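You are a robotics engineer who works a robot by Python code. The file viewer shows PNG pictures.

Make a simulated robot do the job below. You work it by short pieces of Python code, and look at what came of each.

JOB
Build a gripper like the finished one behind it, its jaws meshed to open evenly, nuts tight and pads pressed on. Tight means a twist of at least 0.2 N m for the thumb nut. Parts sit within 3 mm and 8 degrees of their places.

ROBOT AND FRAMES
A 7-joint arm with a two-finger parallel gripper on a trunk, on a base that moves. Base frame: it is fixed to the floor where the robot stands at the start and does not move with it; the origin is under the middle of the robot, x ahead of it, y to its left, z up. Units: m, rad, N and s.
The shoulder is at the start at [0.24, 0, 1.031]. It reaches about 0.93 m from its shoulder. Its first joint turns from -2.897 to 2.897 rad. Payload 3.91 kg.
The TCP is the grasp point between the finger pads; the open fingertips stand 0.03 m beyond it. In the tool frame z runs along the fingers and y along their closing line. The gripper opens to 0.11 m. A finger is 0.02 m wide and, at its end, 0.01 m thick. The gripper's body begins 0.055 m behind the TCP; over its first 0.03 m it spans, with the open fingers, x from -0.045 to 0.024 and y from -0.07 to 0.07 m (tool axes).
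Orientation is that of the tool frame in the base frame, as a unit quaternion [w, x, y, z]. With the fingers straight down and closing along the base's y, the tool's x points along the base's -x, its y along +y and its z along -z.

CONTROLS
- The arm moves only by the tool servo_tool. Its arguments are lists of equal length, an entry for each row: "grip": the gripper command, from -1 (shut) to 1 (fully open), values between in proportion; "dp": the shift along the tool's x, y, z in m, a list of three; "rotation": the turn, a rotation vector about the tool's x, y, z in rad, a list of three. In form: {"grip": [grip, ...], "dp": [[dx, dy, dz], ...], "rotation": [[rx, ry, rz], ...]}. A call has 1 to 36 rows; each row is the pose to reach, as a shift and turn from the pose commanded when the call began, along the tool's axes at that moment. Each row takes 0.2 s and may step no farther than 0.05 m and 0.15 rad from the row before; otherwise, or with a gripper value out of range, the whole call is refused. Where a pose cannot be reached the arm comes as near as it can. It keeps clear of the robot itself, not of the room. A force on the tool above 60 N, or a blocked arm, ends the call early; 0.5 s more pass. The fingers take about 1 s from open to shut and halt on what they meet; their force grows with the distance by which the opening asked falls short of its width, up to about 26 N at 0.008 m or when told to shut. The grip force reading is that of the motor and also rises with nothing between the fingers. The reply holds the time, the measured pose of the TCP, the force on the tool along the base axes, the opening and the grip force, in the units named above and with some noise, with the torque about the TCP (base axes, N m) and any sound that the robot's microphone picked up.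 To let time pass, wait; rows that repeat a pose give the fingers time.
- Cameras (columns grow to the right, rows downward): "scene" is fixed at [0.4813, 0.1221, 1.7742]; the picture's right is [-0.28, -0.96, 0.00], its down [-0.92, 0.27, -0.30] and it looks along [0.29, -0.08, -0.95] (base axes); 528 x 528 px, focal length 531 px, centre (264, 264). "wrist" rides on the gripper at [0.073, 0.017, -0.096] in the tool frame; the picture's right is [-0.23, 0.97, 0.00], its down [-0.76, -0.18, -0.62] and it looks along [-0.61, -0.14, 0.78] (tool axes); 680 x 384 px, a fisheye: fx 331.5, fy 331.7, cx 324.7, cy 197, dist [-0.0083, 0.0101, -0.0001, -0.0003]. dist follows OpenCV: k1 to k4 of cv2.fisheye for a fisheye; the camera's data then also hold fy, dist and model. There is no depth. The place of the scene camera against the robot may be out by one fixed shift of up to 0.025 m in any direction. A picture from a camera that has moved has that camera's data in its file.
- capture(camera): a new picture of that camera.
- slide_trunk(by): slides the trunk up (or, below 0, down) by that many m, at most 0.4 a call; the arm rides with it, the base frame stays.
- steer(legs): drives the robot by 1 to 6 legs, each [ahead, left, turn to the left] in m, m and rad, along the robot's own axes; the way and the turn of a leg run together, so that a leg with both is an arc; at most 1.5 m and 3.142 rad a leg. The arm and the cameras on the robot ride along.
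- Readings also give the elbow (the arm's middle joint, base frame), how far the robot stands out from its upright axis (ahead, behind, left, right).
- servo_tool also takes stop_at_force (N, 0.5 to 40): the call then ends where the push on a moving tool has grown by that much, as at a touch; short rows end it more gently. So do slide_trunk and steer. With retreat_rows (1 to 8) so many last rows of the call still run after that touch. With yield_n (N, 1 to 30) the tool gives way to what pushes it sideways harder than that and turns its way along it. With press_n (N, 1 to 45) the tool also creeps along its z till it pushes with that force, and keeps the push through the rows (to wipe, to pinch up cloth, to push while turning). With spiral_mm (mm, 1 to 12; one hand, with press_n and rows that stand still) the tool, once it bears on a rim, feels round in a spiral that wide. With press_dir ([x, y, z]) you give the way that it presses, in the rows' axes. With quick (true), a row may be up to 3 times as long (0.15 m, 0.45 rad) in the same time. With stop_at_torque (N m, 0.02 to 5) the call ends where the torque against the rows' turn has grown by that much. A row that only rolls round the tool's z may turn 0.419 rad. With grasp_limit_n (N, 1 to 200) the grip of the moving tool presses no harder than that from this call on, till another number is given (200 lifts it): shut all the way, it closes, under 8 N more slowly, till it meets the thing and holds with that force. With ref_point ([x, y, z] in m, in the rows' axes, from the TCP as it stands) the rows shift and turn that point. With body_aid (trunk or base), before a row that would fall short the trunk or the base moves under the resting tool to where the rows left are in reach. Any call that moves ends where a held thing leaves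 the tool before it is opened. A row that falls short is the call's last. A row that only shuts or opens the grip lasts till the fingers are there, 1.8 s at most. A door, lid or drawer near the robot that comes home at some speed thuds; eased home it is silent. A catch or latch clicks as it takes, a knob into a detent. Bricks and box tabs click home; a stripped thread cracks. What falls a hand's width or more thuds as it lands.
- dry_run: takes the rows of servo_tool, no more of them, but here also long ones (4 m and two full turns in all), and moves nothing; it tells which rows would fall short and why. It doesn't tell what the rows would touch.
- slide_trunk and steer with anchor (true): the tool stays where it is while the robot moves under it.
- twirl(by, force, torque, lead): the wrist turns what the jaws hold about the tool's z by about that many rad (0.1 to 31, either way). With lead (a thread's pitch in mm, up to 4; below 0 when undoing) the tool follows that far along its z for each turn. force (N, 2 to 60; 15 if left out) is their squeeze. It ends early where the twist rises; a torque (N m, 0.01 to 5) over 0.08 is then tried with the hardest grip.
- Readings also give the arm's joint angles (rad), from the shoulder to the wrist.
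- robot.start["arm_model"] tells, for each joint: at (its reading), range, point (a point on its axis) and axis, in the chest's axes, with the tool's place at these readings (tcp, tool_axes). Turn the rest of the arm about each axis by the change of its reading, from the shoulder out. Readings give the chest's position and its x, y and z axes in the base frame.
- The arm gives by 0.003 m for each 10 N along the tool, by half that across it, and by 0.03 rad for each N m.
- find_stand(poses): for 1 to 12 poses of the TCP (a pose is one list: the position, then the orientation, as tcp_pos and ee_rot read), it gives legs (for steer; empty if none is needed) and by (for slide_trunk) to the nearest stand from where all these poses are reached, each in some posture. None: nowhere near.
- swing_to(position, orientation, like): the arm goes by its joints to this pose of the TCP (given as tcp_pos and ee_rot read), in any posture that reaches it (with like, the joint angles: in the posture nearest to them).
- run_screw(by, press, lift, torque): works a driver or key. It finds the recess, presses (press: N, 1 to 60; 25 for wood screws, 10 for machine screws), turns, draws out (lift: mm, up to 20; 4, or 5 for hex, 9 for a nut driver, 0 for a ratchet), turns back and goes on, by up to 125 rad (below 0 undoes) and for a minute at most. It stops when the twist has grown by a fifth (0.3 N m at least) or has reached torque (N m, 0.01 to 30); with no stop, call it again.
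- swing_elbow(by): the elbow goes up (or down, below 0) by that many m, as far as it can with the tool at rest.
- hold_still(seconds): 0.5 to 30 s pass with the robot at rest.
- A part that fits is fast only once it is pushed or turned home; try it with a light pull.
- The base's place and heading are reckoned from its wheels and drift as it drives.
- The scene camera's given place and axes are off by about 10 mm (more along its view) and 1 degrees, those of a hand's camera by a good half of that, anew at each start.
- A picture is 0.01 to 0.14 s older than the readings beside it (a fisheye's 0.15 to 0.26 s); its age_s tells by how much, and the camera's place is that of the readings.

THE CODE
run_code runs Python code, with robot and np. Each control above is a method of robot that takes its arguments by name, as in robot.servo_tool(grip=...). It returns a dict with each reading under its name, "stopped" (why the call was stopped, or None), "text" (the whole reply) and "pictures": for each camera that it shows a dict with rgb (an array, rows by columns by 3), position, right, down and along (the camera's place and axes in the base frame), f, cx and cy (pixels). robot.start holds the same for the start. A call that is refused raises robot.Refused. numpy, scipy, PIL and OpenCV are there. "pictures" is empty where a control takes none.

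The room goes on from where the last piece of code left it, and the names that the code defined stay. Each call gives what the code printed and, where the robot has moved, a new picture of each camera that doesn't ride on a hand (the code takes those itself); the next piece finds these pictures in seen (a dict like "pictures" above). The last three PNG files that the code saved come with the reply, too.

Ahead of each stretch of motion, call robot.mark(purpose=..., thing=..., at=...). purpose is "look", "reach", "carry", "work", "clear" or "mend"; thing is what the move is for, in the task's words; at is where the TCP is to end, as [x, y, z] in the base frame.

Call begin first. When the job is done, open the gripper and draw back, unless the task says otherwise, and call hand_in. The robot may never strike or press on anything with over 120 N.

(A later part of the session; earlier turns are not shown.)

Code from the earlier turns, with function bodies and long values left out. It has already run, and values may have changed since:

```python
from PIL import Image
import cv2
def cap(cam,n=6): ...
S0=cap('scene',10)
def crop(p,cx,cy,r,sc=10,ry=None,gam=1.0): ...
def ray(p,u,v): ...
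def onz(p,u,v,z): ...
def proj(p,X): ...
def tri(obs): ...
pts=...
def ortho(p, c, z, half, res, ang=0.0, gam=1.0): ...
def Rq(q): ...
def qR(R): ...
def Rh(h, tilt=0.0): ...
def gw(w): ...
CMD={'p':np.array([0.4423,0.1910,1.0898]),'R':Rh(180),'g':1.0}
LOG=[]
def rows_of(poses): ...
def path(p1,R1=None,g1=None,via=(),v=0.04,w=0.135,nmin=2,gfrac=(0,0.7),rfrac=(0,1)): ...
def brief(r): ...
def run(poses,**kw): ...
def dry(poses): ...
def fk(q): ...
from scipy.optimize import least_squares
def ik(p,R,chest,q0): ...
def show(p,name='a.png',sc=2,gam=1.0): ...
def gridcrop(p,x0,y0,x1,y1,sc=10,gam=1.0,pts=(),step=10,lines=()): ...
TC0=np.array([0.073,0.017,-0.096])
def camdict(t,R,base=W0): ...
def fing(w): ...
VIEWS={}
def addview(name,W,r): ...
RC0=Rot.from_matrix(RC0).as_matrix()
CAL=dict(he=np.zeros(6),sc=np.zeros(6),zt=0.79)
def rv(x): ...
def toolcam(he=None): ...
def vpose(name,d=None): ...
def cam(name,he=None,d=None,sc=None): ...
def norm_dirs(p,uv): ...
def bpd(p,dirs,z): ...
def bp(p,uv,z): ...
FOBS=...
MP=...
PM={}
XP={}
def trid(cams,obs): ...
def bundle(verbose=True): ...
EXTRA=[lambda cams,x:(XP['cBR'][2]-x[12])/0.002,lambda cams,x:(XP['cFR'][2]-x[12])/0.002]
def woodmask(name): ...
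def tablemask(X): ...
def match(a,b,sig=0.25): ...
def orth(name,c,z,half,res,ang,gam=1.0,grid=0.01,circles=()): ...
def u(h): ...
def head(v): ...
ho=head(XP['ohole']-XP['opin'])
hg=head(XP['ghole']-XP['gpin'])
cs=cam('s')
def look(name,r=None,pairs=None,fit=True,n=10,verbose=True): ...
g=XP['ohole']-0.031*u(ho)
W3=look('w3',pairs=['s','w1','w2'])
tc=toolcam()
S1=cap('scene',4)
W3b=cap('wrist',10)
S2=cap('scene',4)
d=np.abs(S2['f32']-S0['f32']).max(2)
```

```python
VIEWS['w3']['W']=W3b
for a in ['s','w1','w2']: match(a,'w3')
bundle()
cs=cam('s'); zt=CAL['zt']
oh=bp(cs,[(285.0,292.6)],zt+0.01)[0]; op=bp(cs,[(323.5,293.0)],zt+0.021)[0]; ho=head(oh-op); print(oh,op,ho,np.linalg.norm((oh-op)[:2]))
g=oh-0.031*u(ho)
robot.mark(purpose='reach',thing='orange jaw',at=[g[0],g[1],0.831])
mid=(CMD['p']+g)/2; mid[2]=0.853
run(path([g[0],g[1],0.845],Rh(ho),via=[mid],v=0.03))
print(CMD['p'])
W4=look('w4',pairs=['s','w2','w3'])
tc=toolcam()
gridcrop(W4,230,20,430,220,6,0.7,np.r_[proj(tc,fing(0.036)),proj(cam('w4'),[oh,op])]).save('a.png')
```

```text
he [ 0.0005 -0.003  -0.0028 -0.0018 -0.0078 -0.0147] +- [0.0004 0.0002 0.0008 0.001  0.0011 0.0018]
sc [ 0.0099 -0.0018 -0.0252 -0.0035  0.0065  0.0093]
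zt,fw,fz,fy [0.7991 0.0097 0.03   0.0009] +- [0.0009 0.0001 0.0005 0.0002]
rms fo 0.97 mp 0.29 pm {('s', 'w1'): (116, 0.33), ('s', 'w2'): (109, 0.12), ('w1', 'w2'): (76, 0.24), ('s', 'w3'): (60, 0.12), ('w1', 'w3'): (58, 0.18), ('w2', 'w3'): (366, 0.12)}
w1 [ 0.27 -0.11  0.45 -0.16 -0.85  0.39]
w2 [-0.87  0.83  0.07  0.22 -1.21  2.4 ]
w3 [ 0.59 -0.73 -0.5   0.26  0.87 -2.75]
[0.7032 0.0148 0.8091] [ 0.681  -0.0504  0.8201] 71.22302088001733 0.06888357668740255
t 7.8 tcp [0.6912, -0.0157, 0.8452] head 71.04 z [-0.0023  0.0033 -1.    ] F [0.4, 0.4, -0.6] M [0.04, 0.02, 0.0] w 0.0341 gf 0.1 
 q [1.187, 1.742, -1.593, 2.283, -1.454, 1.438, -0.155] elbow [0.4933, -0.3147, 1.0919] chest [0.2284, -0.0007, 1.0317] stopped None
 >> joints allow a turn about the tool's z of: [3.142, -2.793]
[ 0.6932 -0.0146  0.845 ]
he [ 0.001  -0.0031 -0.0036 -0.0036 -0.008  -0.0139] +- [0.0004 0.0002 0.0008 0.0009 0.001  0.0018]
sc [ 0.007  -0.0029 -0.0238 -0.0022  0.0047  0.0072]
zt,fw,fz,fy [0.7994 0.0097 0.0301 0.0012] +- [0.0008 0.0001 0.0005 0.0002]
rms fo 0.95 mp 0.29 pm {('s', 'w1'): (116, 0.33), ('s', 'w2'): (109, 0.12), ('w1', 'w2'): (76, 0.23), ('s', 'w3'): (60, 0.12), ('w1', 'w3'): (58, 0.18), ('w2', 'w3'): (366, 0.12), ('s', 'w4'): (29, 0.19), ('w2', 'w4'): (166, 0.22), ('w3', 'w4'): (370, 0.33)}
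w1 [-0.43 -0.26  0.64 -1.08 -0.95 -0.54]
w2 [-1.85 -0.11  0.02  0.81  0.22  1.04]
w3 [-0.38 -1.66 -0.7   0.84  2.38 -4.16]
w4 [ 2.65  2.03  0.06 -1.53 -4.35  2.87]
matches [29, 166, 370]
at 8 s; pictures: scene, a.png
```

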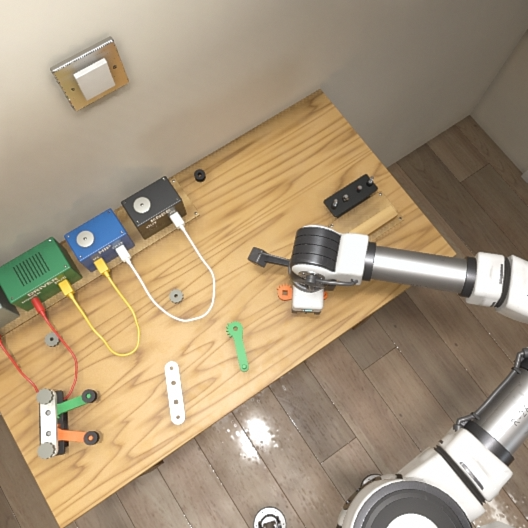

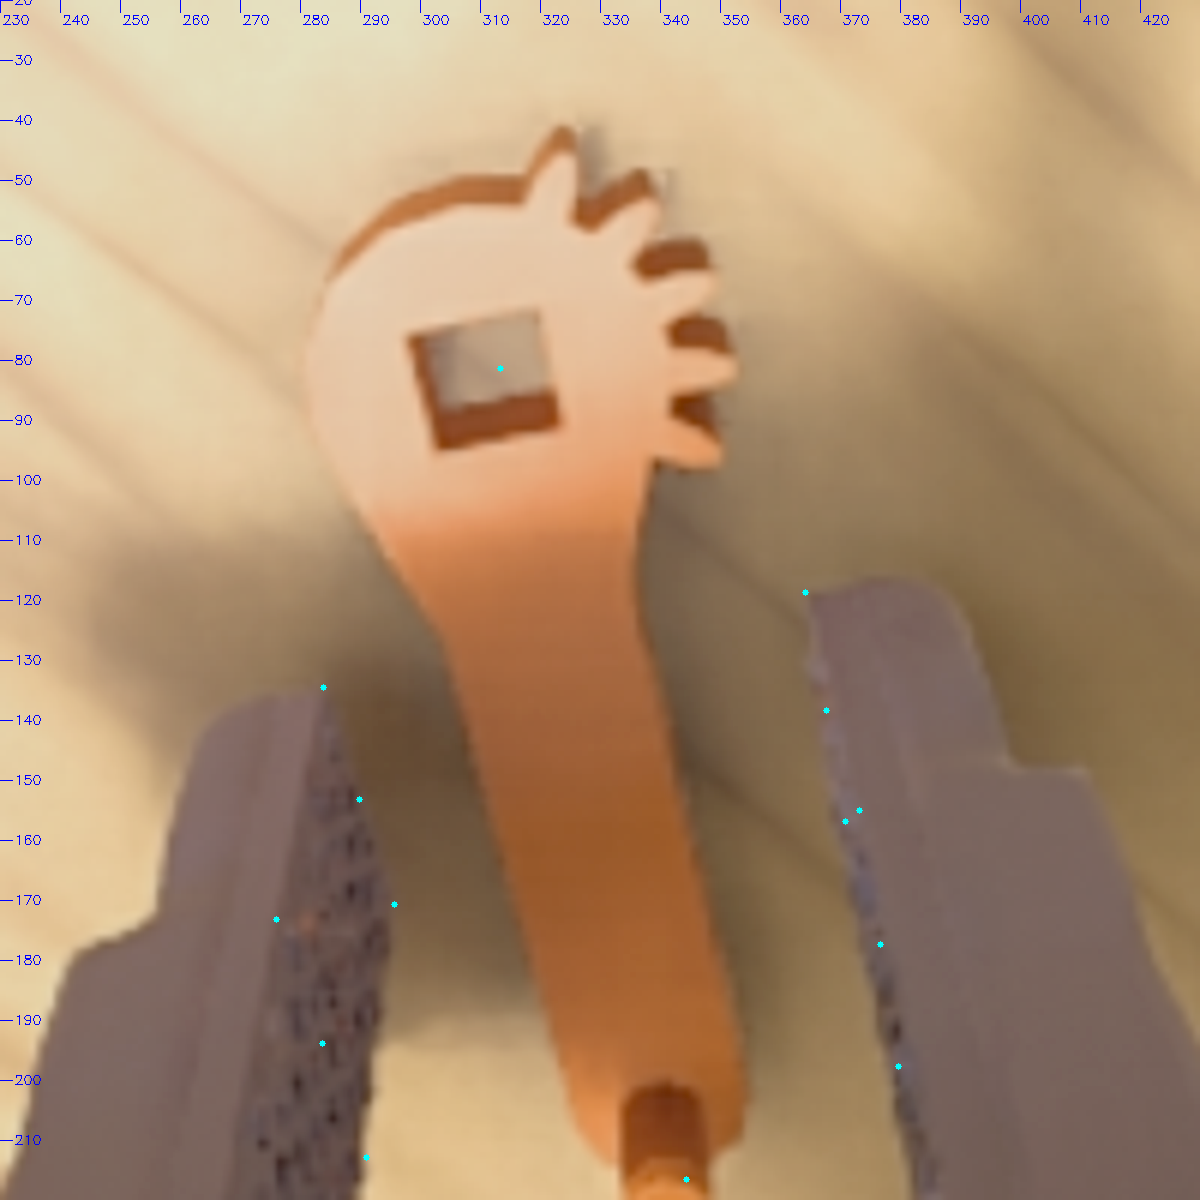

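```python
import inspect
SIGV=np.array([.0013,.0013,.0007,.003,.003,.003])
def bundle(verbose=True,free=None):
    names=list(VIEWS)
    xa=np.r_[CAL['he'],CAL['sc'],CAL['zt'],CAL['fw'],CAL['fz'],CAL['fy'],np.concatenate([VIEWS[n]['d'] for n in names])]
    idx=np.arange(len(xa)) if free is None else np.concatenate([16+6*names.index(n)+np.arange(6) for n in free])
    def f(y,parts=False):
        x=xa.copy(); x[idx]=y
        he,sc,zt,fw,fz,fy=x[:6],x[6:12],x[12],x[13],x[14],x[15]; D=x[16:].reshape(-1,6)
        cams={n:cam(n,he,D[i]) for i,n in enumerate(names)}; cams['s']=cam('s',sc=sc)
        pri=np.r_[he[:3]/0.004,he[3:]/0.01,sc[:3]/0.02,sc[3:]/0.02,(fw-0.0095)/0.001,(fz-0.03)/0.0005,fy/0.0005,(D/SIGV).ravel()]
        tc=toolcam(he)
        fo=(proj(tc,[[sx*fw,sy*(w/2+fy),fz] for w,sy,sx,uu,vv in FOBS])-[o[3:] for o in FOBS]).ravel()/0.5
        mp=[]
        for k,obs in MP.items():
            X=trid(cams,obs); XP[k]=X
            for v,uv in obs.items(): mp.append((proj(cams[v],X)[0]-uv)/0.35)
        mp=np.concatenate(mp); pm=[np.zeros(0)]
        for (a,b),(da,db,L) in PM.items():
            e=(bpd(cams[a],da,zt)-bpd(cams[b],db,zt))[:,:2]
            e=np.einsum('nij,nj->ni',L,e); n=np.linalg.norm(e,axis=1)+1e-9
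            pm.append((e*(np.sqrt(2*np.log1p(n*n/2))/n)[:,None]).ravel())
        ex=np.concatenate([np.zeros(0)]+[np.atleast_1d(g(cams,x)) for g in EXTRA])
        if parts: return pri,fo,mp,pm,ex
        return np.r_[pri,fo,mp,np.concatenate(pm),ex]
    s=least_squares(f,xa[idx],x_scale=1e-3,max_nfev=8); x=xa.copy(); x[idx]=s.x
    CAL.update(he=x[:6],sc=x[6:12],zt=x[12],fw=x[13],fz=x[14],fy=x[15])
    for i,n in enumerate(names): VIEWS[n]['d']=x[16+6*i:22+6*i]
    pri,fo,mp,pm,ex=f(s.x,True)
    if verbose:
        sd=np.sqrt(np.diag(np.linalg.inv(s.jac.T@s.jac)))
        if free is None:
            print('he',x[:6],'+-',sd[:6]);print('sc',x[6:12]);print('zt,fw,fz,fy',x[12:16],'+-',sd[12:16])
        else: print('sd',sd*1000)
        print('rms fo %.2f mp %.2f'%(np.sqrt(np.mean(fo**2)),np.sqrt(np.mean(mp**2))),'pm',{k:(len(e)//2,round(float(np.sqrt(np.mean(e**2))),2)) for k,e in zip(PM,pm[1:]) if names[-1] in k})
        for n in names[-4:]: print(n,(VIEWS[n]['d']*1000).round(2))
def campose(W):
    R=np.stack([W['right'],W['down'],W['along']],1)@RC0.T; return W['position']-R@TC0,R
def pp(p,R): return '%s h %.2f z %s'%(np.array(p),head(R[:,0]),R[:2,2])
bundle()
for n in ['w2','w3','w4']:
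    V=VIEWS[n]; print(n,'\n cmd',pp(V['cmd']['p'],V['cmd']['R']),'\n read',pp(V['r']['tcp_pos'],Rq(V['r']['ee_rot'])),'\n cam',pp(*campose(V['W'])),'\n fit',pp(*vpose(n)))
    a,b,_=fk(V['r']['joint angles']); print(' fk',pp(a+V['r']['chest position'],b))
print('now',pp(*campose(robot.capture(camera='wrist')['pictures']['wrist'])))
c4=cam('w4'); C=bp(c4,[(297.5,75.8),(319.7,71.2),(323.7,91.2),(302.7,95.5)],CAL['zt']+0.01); print(C,np.linalg.norm(C-np.roll(C,1,0),axis=1))
p4,R4=vpose('w4'); print('hole in tool',R4.T@(C.mean(0)-p4))
Image.fromarray(orth('w4',p4,CAL['zt']+0.01,0.055,0.0001,head(R4[:,0]),0.8)).save('a.png')
```

```text
he [ 0.0006 -0.0031 -0.0032 -0.0033 -0.0076 -0.0149] +- [0.0004 0.0003 0.0008 0.0015 0.0016 0.0021]
sc [ 0.0079 -0.0038 -0.0263 -0.0018  0.0051  0.0083]
zt,fw,fz,fy [0.7995 0.0097 0.03   0.001 ] +- [0.001  0.0001 0.0005 0.0002]
rms fo 0.94 mp 0.40 pm {('s', 'w4'): (29, 0.19), ('w2', 'w4'): (166, 0.22), ('w3', 'w4'): (370, 0.33)}
w1 [-0.13 -0.71  0.28 -1.13 -1.   -0.67]
w2 [-2.06 -0.    0.    0.62  0.07  1.  ]
w3 [-0.57 -1.53 -0.5   0.57  2.22 -4.2 ]
w4 [ 2.72  2.26  0.25 -1.81 -4.51  2.92]
w2 
 cmd [0.774 0.042 0.915] h 74.00 z [0. 0.] 
 read [0.7748 0.0428 0.9149] h 74.15 z [-0.0004 -0.0028] 
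 cam [0.7746 0.0414 0.9145] h 74.23 z [-0.0012  0.0002] 
 fit [0.7726 0.0421 0.9147] h 74.25 z [-0.0009 -0.0007]
 fk [0.7755 0.0417 0.9147] h 74.19 z [-0.0003 -0.0011]
w3 
 cmd [0.7657 0.0403 0.846 ] h 75.49 z [0. 0.] 
 read [0.7636 0.0415 0.8465] h 75.46 z [-0.0032 -0.0024] 
 cam [0.7645 0.0411 0.8451] h 75.51 z [-0.0009 -0.001 ] 
 fit [0.7635 0.0398 0.8453] h 75.24 z [-0.0043 -0.0011]
 fk [0.7646 0.0402 0.8462] h 75.43 z [-0.002  -0.0025]
w4 
 cmd [ 0.6932 -0.0146  0.845 ] h 71.22 z [0. 0.] 
 read [ 0.6912 -0.0157  0.8452] h 71.04 z [-0.0023  0.0033] 
 cam [ 0.6913 -0.0142  0.8458] h 71.20 z [0.0007 0.0038] 
 fit [ 0.694  -0.0127  0.8458] h 71.28 z [0.0037 0.0017]
 fk [ 0.6917 -0.0155  0.8453] h 71.12 z [0.0012 0.0045]
now [ 0.6913 -0.0142  0.8458] h 71.20 z [0.0007 0.0038]
[[0.6989 0.0206 0.8095]
 [0.708  0.0174 0.8095]
 [0.7047 0.0087 0.8095]
 [0.6959 0.0118 0.8095]] [0.0094 0.0096 0.0093 0.0093]
hole in tool [ 0.0283 -0.0014  0.0363]
at 8 s; pictures: a.png
```

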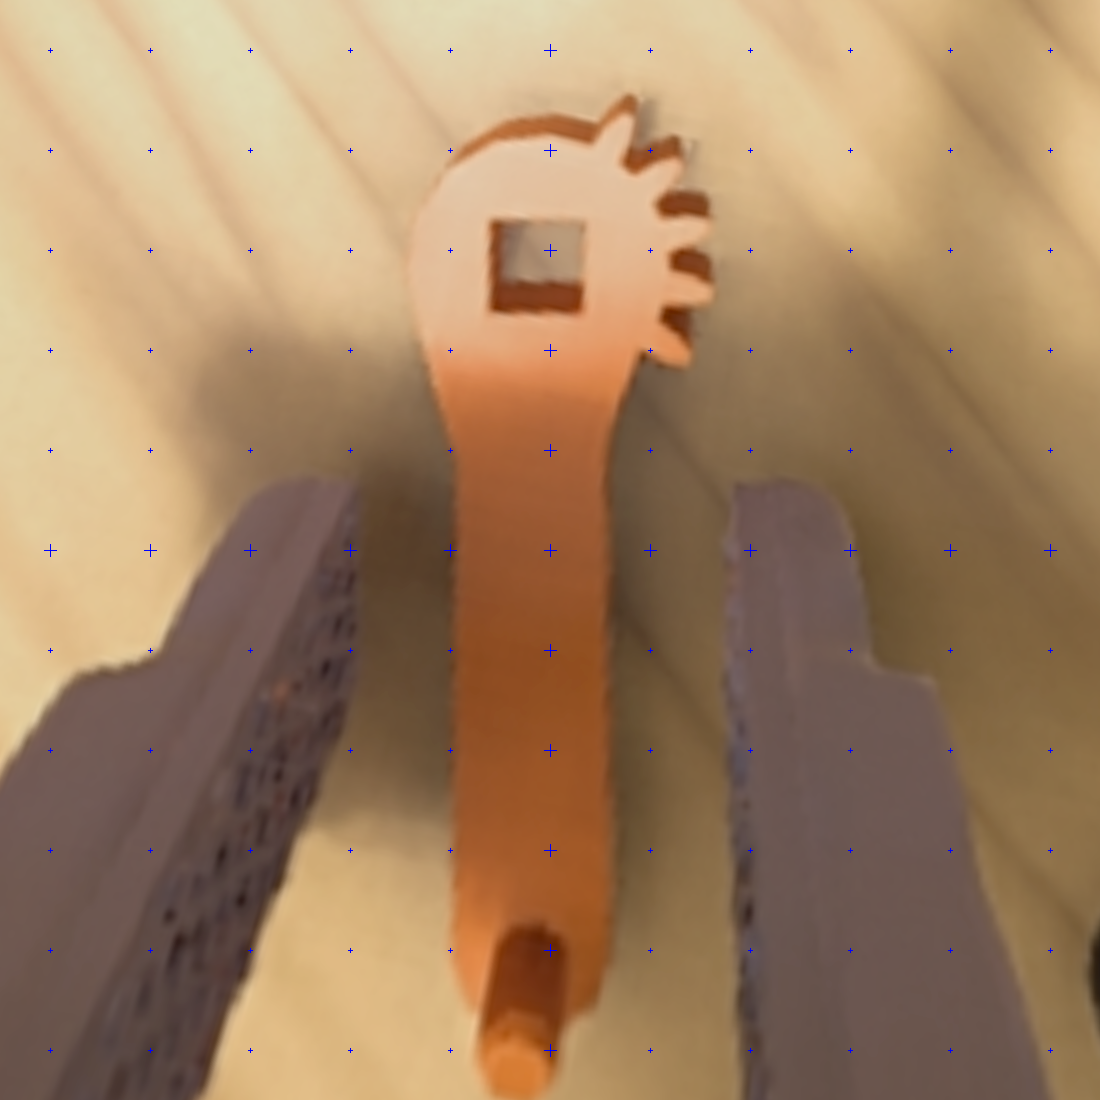

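```python
for it in range(3):
    for k in list(PM): match(*k)
    bundle(it==2)
print({k:XP[k] for k in ['ghole','gpin']})
show(W4,'a.png')
ims=[]
for n in ['w3','w4']:
    uv=proj(cam(n),[XP['ghole'],XP['gpin'],XP['pad1']]); print(uv)
gridcrop(W3b,10,60,130,190,9,1,proj(cam('w3'),[XP['ghole'],XP['gpin']])).save('b.png')
ims=[ortho(cam(n),(0.72,0.0),CAL['zt'],0.15,0.0005) for n in('w2','w3','w4')]
Image.fromarray(np.hstack(ims)).save('c.png')
```

```text
he [ 0.0006 -0.0031 -0.0032 -0.0033 -0.0076 -0.0149] +- [0.0004 0.0003 0.0008 0.0015 0.0016 0.0021]
sc [ 0.008  -0.0033 -0.0263 -0.0022  0.0052  0.0082]
zt,fw,fz,fy [0.7995 0.0097 0.03   0.001 ] +- [0.001  0.0001 0.0005 0.0002]
rms fo 0.94 mp 0.40 pm {('s', 'w4'): (31, 0.19), ('w2', 'w4'): (167, 0.16), ('w3', 'w4'): (378, 0.31)}
w1 [-0.11 -0.72  0.31 -1.04 -0.88 -0.61]
w2 [-2.07 -0.   -0.01  0.62  0.13  1.  ]
w3 [-0.58 -1.53 -0.51  0.53  2.26 -4.22]
w4 [ 2.72  2.27  0.25 -1.86 -4.45  2.91]
{'ghole': array([0.6632, 0.1182, 0.8094]), 'gpin': array([0.5934, 0.121 , 0.821 ])}
[[ 86.82   109.2972]
 [ 24.6819 172.4339]
 [378.7454 292.8468]]
[[105.3345 -43.9641]
 [ 15.2858  60.4304]
 [465.959  201.1661]]
at 8 s; pictures: a.png, b.png, c.png
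```

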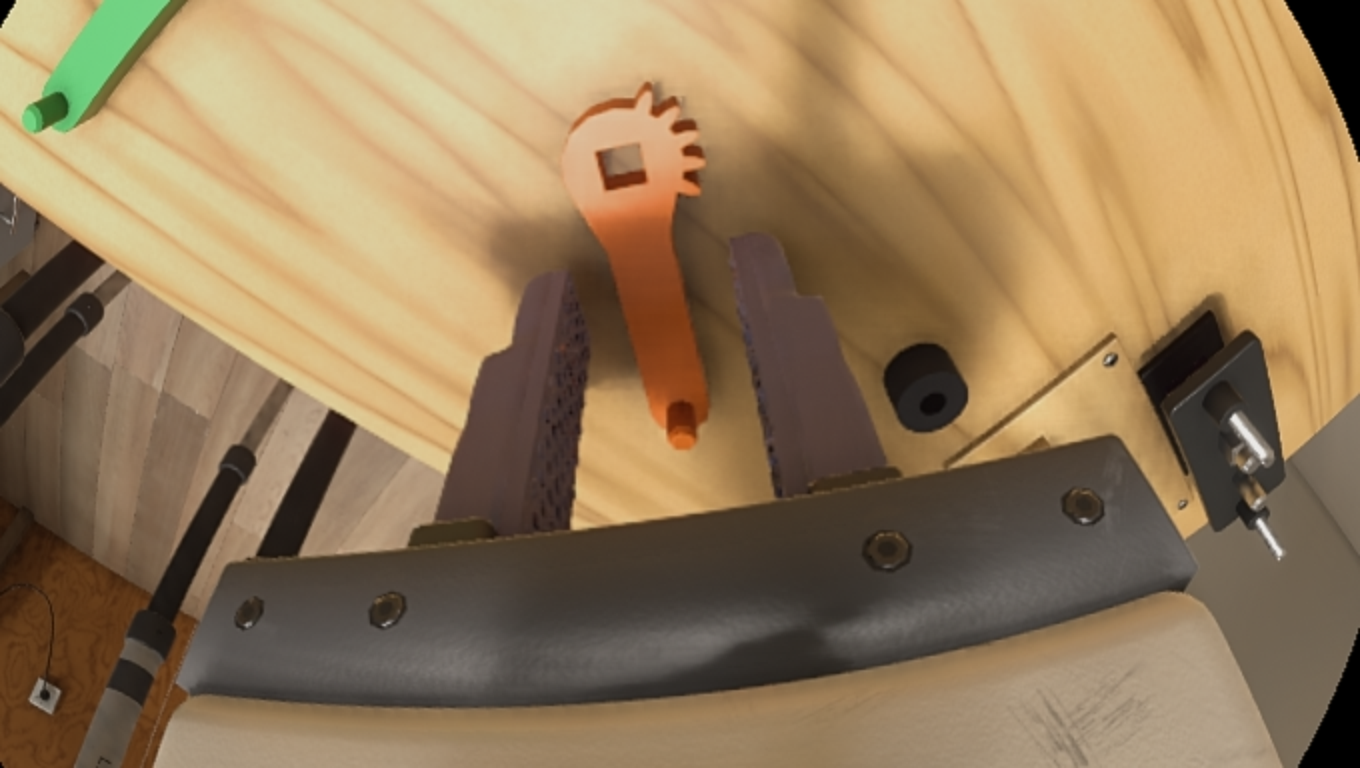

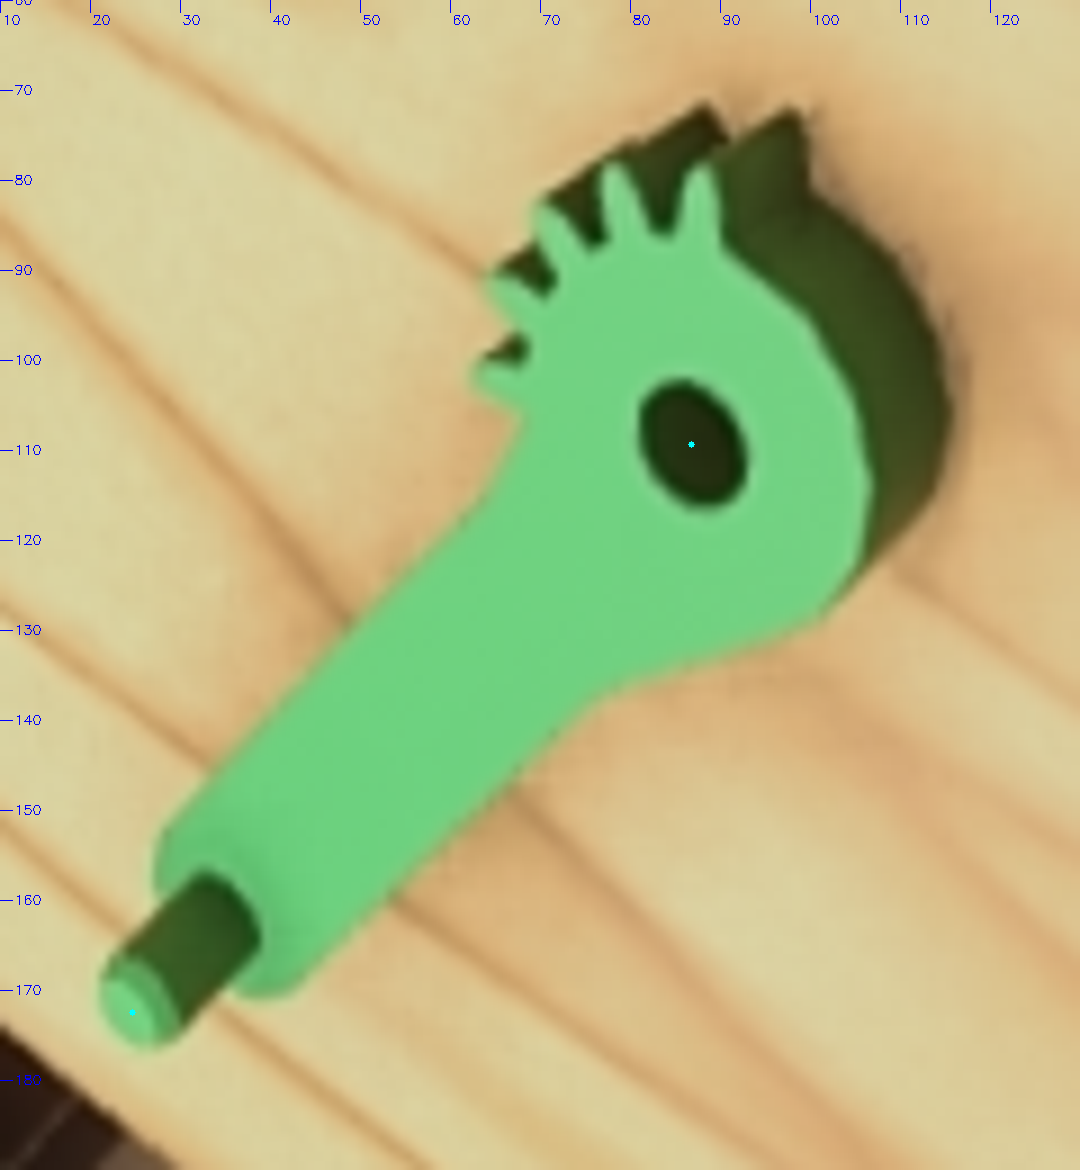

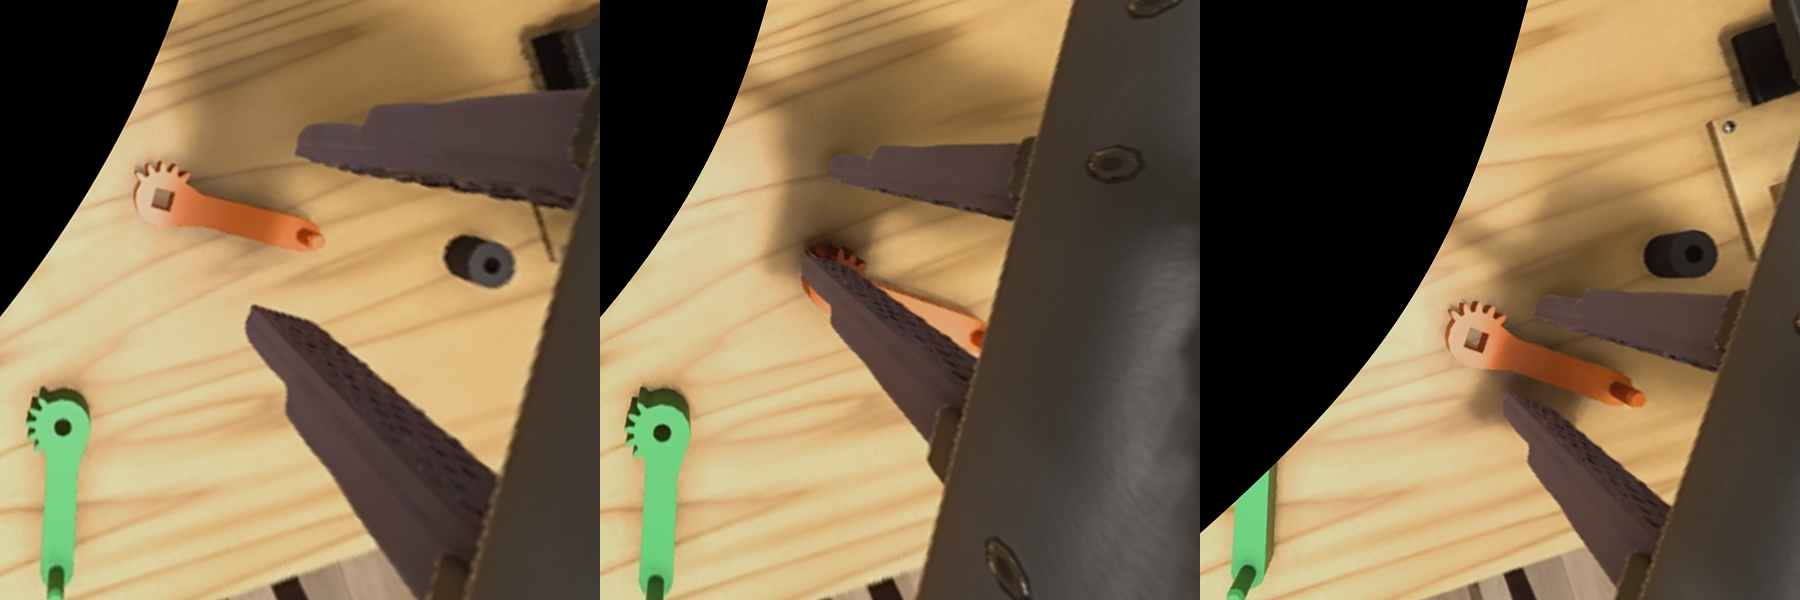

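```python
import time
time.sleep(0.5)
Wn=cap('wrist',10)
print(Wn['age_s'],W4['age_s'],np.abs(Wn['f32']-W4['f32']).mean(),pp(*campose(Wn)))
a=W4['f32'][30:110,270:360,2].astype(np.float32);b=Wn['f32'][30:110,270:360,2].astype(np.float32)
print(cv2.phaseCorrelate(a,b))
Image.fromarray(np.clip(128+3*(Wn['f32']-W4['f32']),0,255).astype(np.uint8)).resize((1360,768)).save('a.png')
```

```text
0.216 0.216 0.6985611979166666 [ 0.6913 -0.0142  0.8458] h 71.20 z [0.0007 0.0038]
((-0.009333995966763098, 0.0019243011853120606), 1.000955708026886)
at 8 s; pictures: a.png
```

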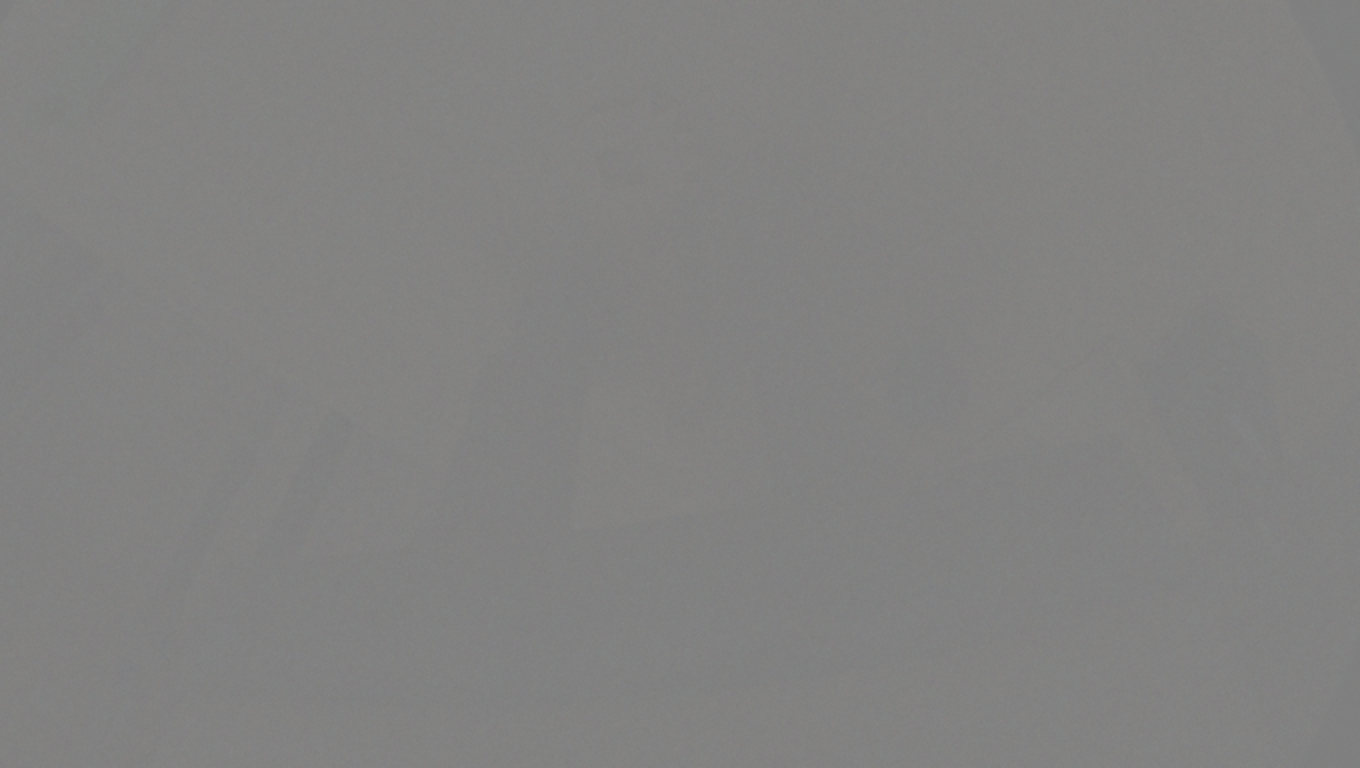

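```python
g=np.array([0.6928,-0.0146,0.8315])
robot.mark(purpose='reach',thing='orange jaw',at=g.tolist())
P=path(g,v=0.008,nmin=3); P+=[(g,CMD['R'],-1.0)]
r=run(P)
W5=look('w5',pairs=['s','w2','w3','w4'])
show(W5,'a.png')
gridcrop(W5,550,140,680,300,8,0.7).save('b.png')
gridcrop(W5,260,40,400,240,6,0.8).save('c.png')
```

```text
t 9.4 tcp [0.6927, -0.0155, 0.8313] head 71.04 z [-0.004   0.0021 -1.    ] F [0.1, -0.6, 0.0] M [0.0, -0.01, 0.0] w 0.0143 gf 26.0 
 q [1.176, 1.728, -1.628, 2.276, -1.485, 1.424, -0.154] elbow [0.4949, -0.3149, 1.0853] chest [0.2284, -0.0006, 1.0317] stopped None
 >> joints allow a turn about the tool's z of: [3.142, -2.793]
he [ 0.0005 -0.0031 -0.0031 -0.0027 -0.0073 -0.0148] +- [0.0004 0.0003 0.0008 0.0014 0.0015 0.002 ]
sc [ 0.009  -0.0031 -0.0267 -0.0027  0.0059  0.0085]
zt,fw,fz,fy [0.7996 0.0097 0.03   0.001 ] +- [0.001  0.0001 0.0005 0.0002]
rms fo 0.94 mp 0.40 pm {('s', 'w5'): (25, 0.23), ('w2', 'w5'): (148, 0.21), ('w3', 'w5'): (331, 0.3), ('w4', 'w5'): (492, 0.28)}
w2 [-1.97 -0.07 -0.03  0.34 -0.4   1.34]
w3 [-0.47 -1.59 -0.47  0.24  1.72 -3.88]
w4 [ 2.89  2.24  0.28 -2.2  -4.98  3.26]
w5 [-0.77  0.36  0.03  1.24  2.32 -1.02]
matches [25, 148, 331, 492]
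at 9 s; pictures: scene, a.png, b.png, c.png
```

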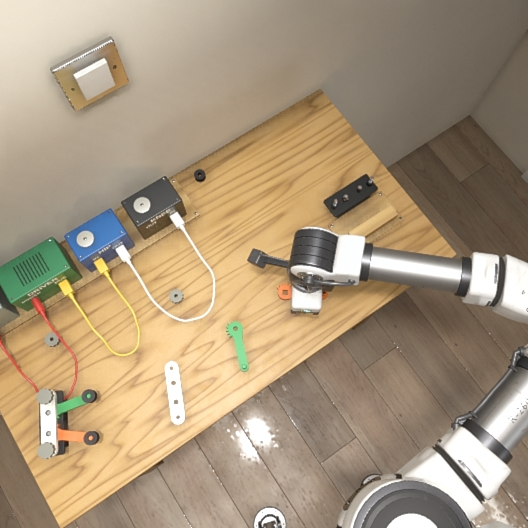

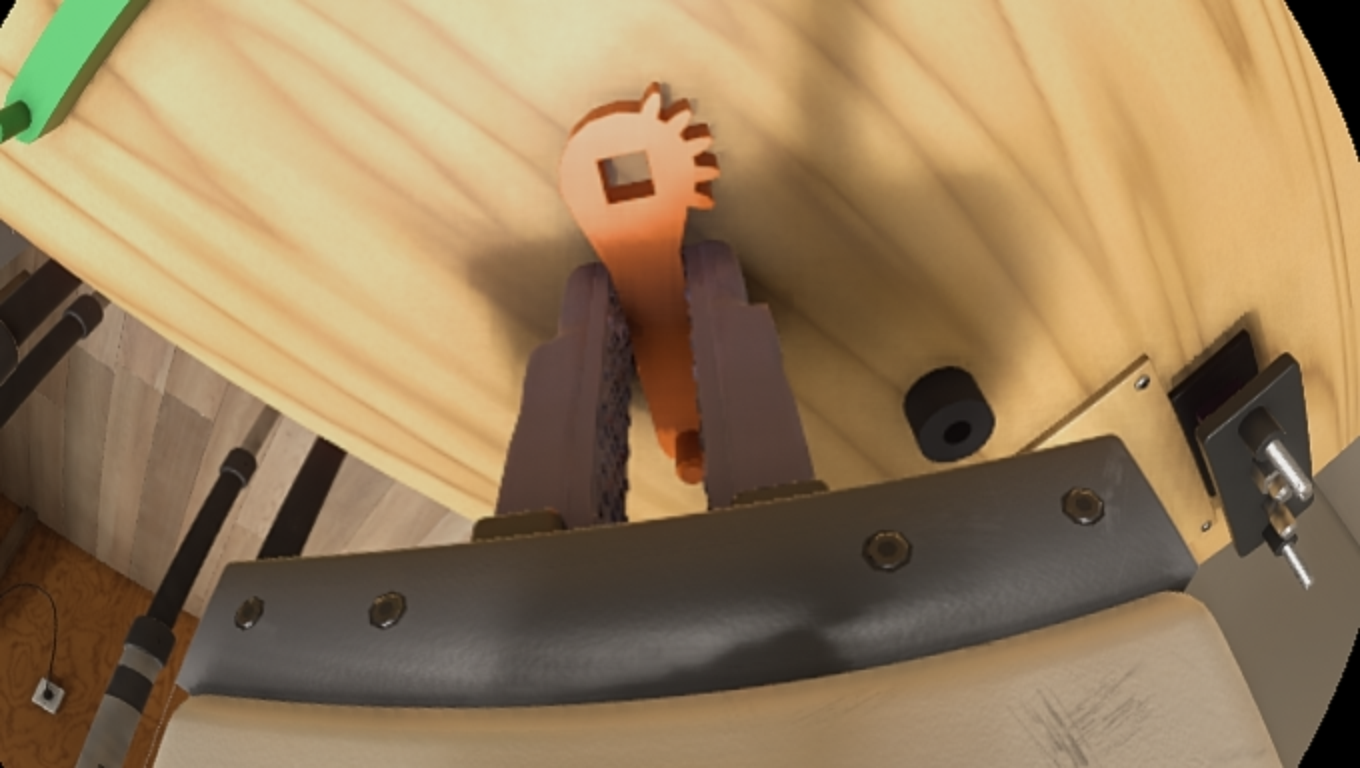

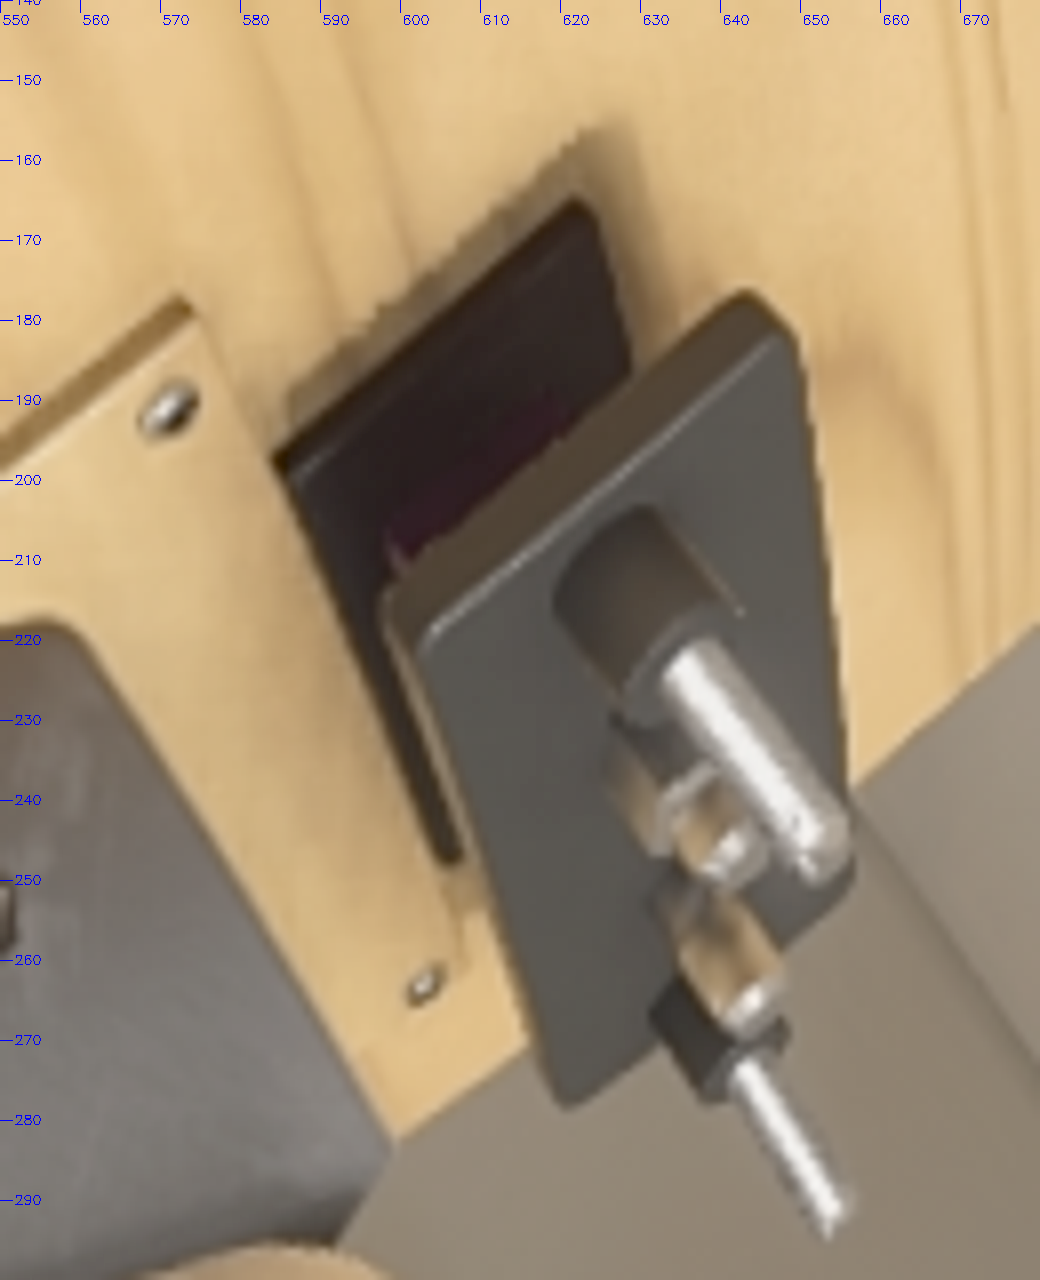

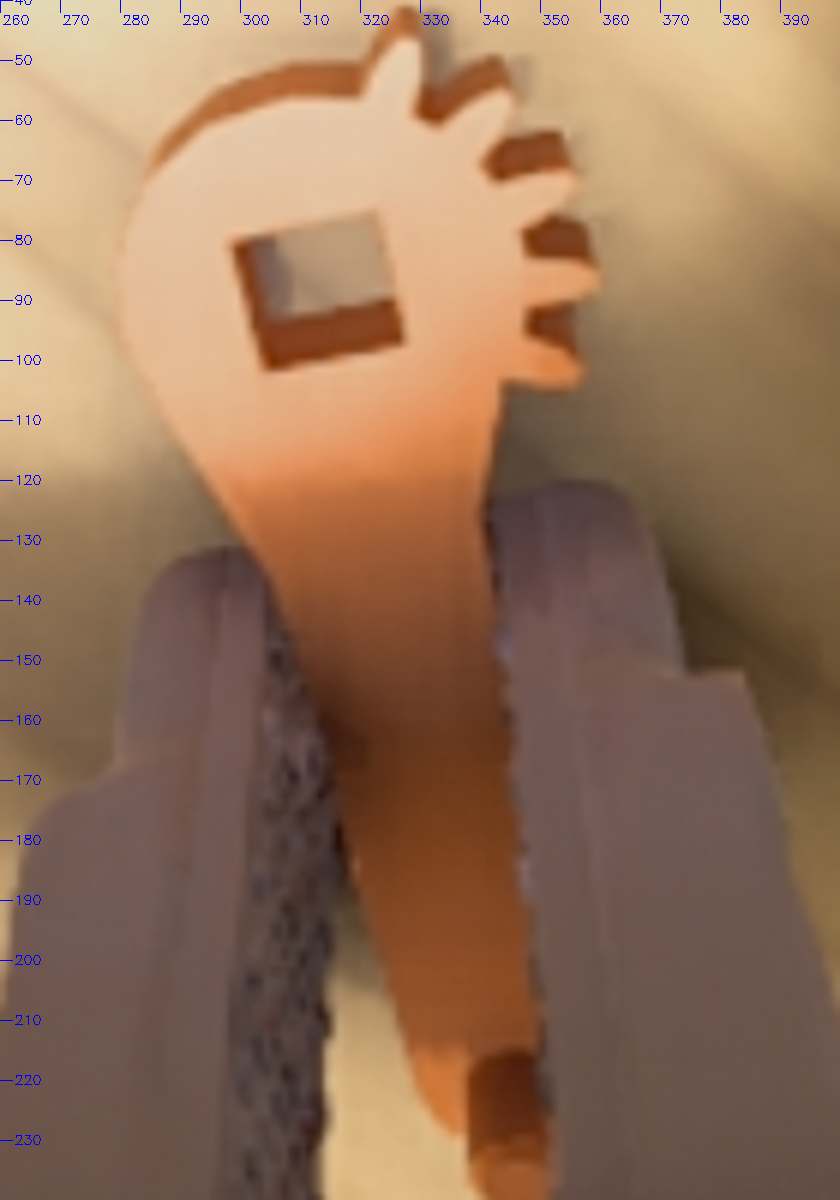

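```python
STALE={'w2':3.0,'w4':3.0}
class _S:
    def __rtruediv__(s,D): return D/(np.array([.0007,.0007,.0006,.002,.002,.002])[None,:]*np.array([STALE.get(n,1.0) for n in VIEWS])[:,None])
    __array_ufunc__=None
SIGV=_S()
MP['ghole']['w3']=(87.0,109.4); MP['gpin']['w3']=(24.4,172.5)
MP['screwA']={'w5':(571,191.3),'s':(331.7,225.3)}
MP['screwB']={'w5':(603,263),'s':(380.4,193.8)}
bundle()
def cams_all(): 
    c={n:cam(n) for n in VIEWS}; c['s']=cam('s'); return c
def T(obs):
    c=cams_all(); X=trid(c,obs); return X,np.array([np.linalg.norm(proj(c[v],X)[0]-uv) for v,uv in obs.items()]).round(2)
for k,(a,b) in {'studL':((652.5,247.5),(336.0,200.7)),'sq':((641.5,247.5),(345.9,196.2)),'rd':((644,266),(360,187.3)),'studR':((654.5,292),(371.9,177.9)),'FL':((602.5,221.5),(336.8,217.5)),'BL':((649,181),(323.3,201.9)),'FR':((621,279),(378.2,188.2)),'BR':((657,250),(366.5,173.5))}.items():
    print(k,*T({'w5':a,'s':b}))
c5=cam('w5'); C=bp(c5,[(298.2,80.2),(323.2,74.8),(327.7,97.2),(304.0,102.2)],CAL['zt']+0.01); print(np.linalg.norm(C-np.roll(C,1,0),axis=1))
p5,R5=vpose('w5'); Ct=(C-p5)@R5; print(Ct,Ct.mean(0)); print(pp(p5,R5))
Image.fromarray(orth('w5',p5,CAL['zt']+0.01,0.055,0.0001,head(R5[:,0]),0.8)).save('a.png')
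```

```text
he [ 0.0006 -0.0029 -0.003  -0.0013 -0.0077 -0.0146] +- [0.0004 0.0003 0.0008 0.0012 0.0013 0.0019]
sc [ 0.0077 -0.0013 -0.0268 -0.0042  0.0044  0.0094]
zt,fw,fz,fy [0.7995 0.0097 0.03   0.001 ] +- [0.0009 0.0001 0.0005 0.0002]
rms fo 0.95 mp 0.44 pm {('s', 'w5'): (25, 0.23), ('w2', 'w5'): (148, 0.21), ('w3', 'w5'): (331, 0.3), ('w4', 'w5'): (492, 0.28)}
w2 [-1.58  0.65  0.13 -0.01 -2.12  3.13]
w3 [-0.06 -0.91 -0.37  0.02  0.09 -2.09]
w4 [ 3.34  2.76  0.37 -2.56 -6.6   4.9 ]
w5 [-0.32  0.87  0.11  0.9   0.72  0.62]
studL [ 0.8311 -0.1182  0.8585] [0.   0.05]
sq [ 0.8394 -0.1429  0.844 ] [0.41 0.54]
rd [ 0.8497 -0.1739  0.8438] [0.3  0.37]
studR [ 0.8569 -0.1963  0.8582] [0.24 0.13]
FL [ 0.8127 -0.1163  0.8287] [0.81 1.46]
BL [ 0.8473 -0.1015  0.8303] [0.38 0.62]
FR [ 0.8447 -0.2113  0.8289] [0.16 0.25]
BR [ 0.8817 -0.1999  0.828 ] [0.43 0.52]
[0.0094 0.0096 0.0094 0.0094]
[[ 0.0357 -0.004   0.0213]
 [ 0.0357  0.0056  0.0212]
 [ 0.0263  0.0053  0.0212]
 [ 0.0263 -0.0041  0.0213]] [0.031  0.0007 0.0212]
[ 0.6929 -0.0145  0.8307] h 71.15 z [-0.0036  0.0029]
at 9 s; pictures: a.png
```

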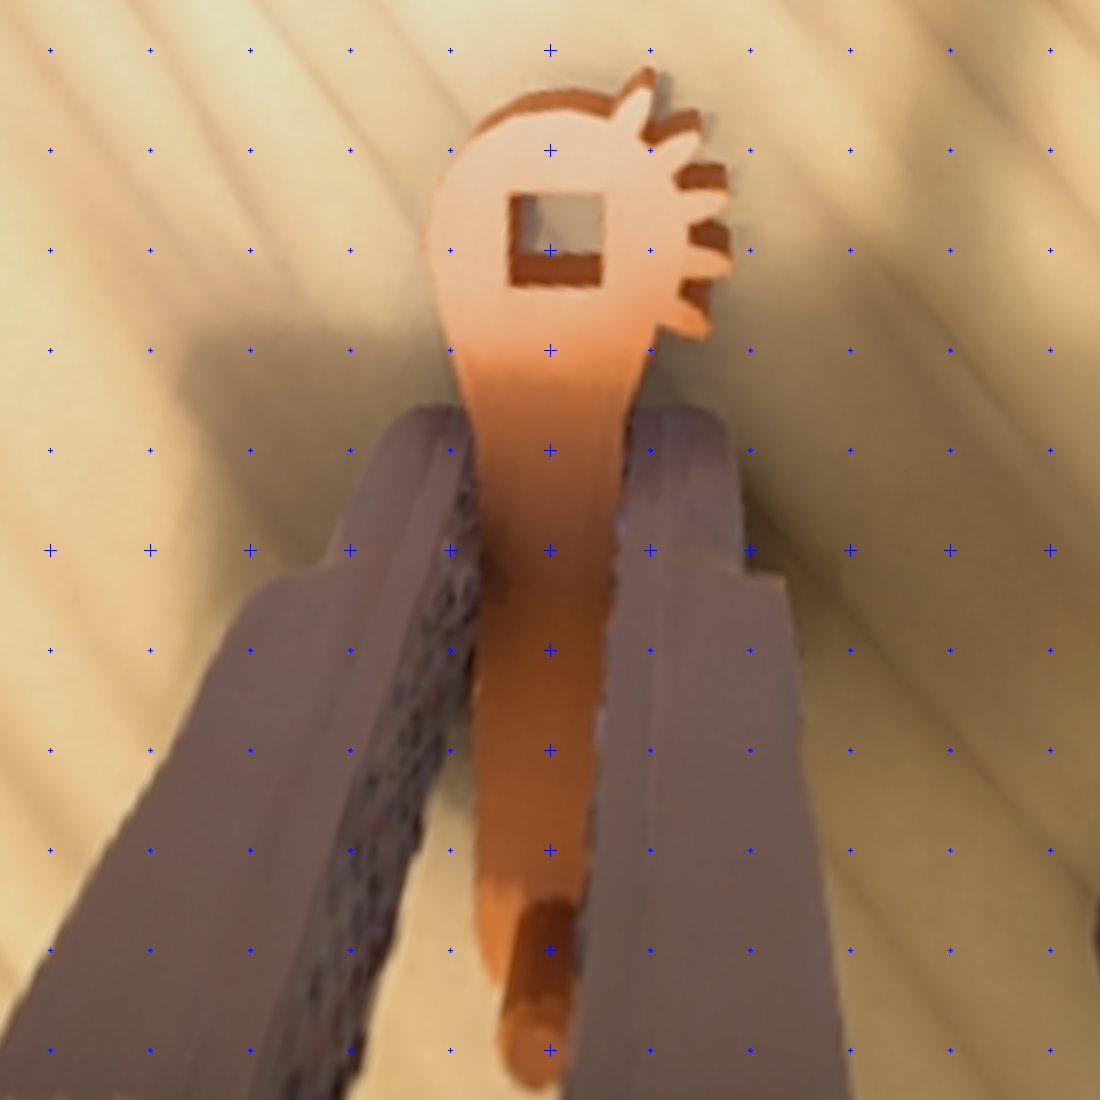

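```python
SQ=np.array([0.8394,-0.1429,0.844]); HT=np.array([0.031,0.0007,0.0212])
def settle(P,n=1): return P+[P[-1]]*n
h=4.3; e=SQ-0.054*u(h); e[2]=0.884
robot.mark(purpose='carry',thing='orange jaw',at=[0.8085,-0.1445,0.860])
P=settle(path(e,Rh(h),via=[(0.699,-0.028,0.868),(0.742,-0.115,0.895)],v=0.03,rfrac=(0.1,0.95)))
r=run(P); print(CMD['p'])
W6=look('w6',pairs=['s','w2','w4'])
show(W6,'a.png')
gridcrop(W6,200,0,480,130,5,0.7).save('b.png')
gridcrop(W6,270,10,350,110,13,0.7).save('c.png')
```

```text
t 12.7 tcp [0.786, -0.1473, 0.8832] head 4.24 z [-0.0019 -0.0021 -1.    ] F [1.3, -0.4, 0.6] M [-0.01, -0.01, -0.01] w 0.0143 gf 26.2 
 q [1.25, 1.833, -1.618, 1.868, -1.332, 1.454, 0.522] elbow [0.4693, -0.3196, 1.1231] chest [0.2284, -0.0006, 1.0317] stopped None
 >> joints allow a turn about the tool's z of: [2.618, -3.491]
[ 0.7856 -0.1469  0.884 ]
he [ 0.0005 -0.0028 -0.0029 -0.0011 -0.008  -0.0146] +- [0.0004 0.0002 0.0008 0.001  0.0011 0.0017]
sc [ 0.0071  0.0001 -0.0264 -0.0059  0.0038  0.0095]
zt,fw,fz,fy [0.7992 0.0097 0.03   0.0009] +- [0.0008 0.0001 0.0005 0.0002]
rms fo 0.97 mp 0.44 pm {('s', 'w6'): (50, 0.12), ('w2', 'w6'): (187, 0.31), ('w4', 'w6'): (146, 0.3)}
w3 [ 0.24 -1.01 -0.4  -0.14 -0.2  -1.52]
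w4 [ 3.59  2.56  0.36 -2.83 -6.85  5.35]
w5 [-0.07  0.66  0.08  0.68  0.48  1.06]
w6 [-0.38  0.33  0.02  0.2  -0.22 -1.22]
matches [50, 187, 146]
at 13 s; pictures: scene, a.png, b.png, c.png
```

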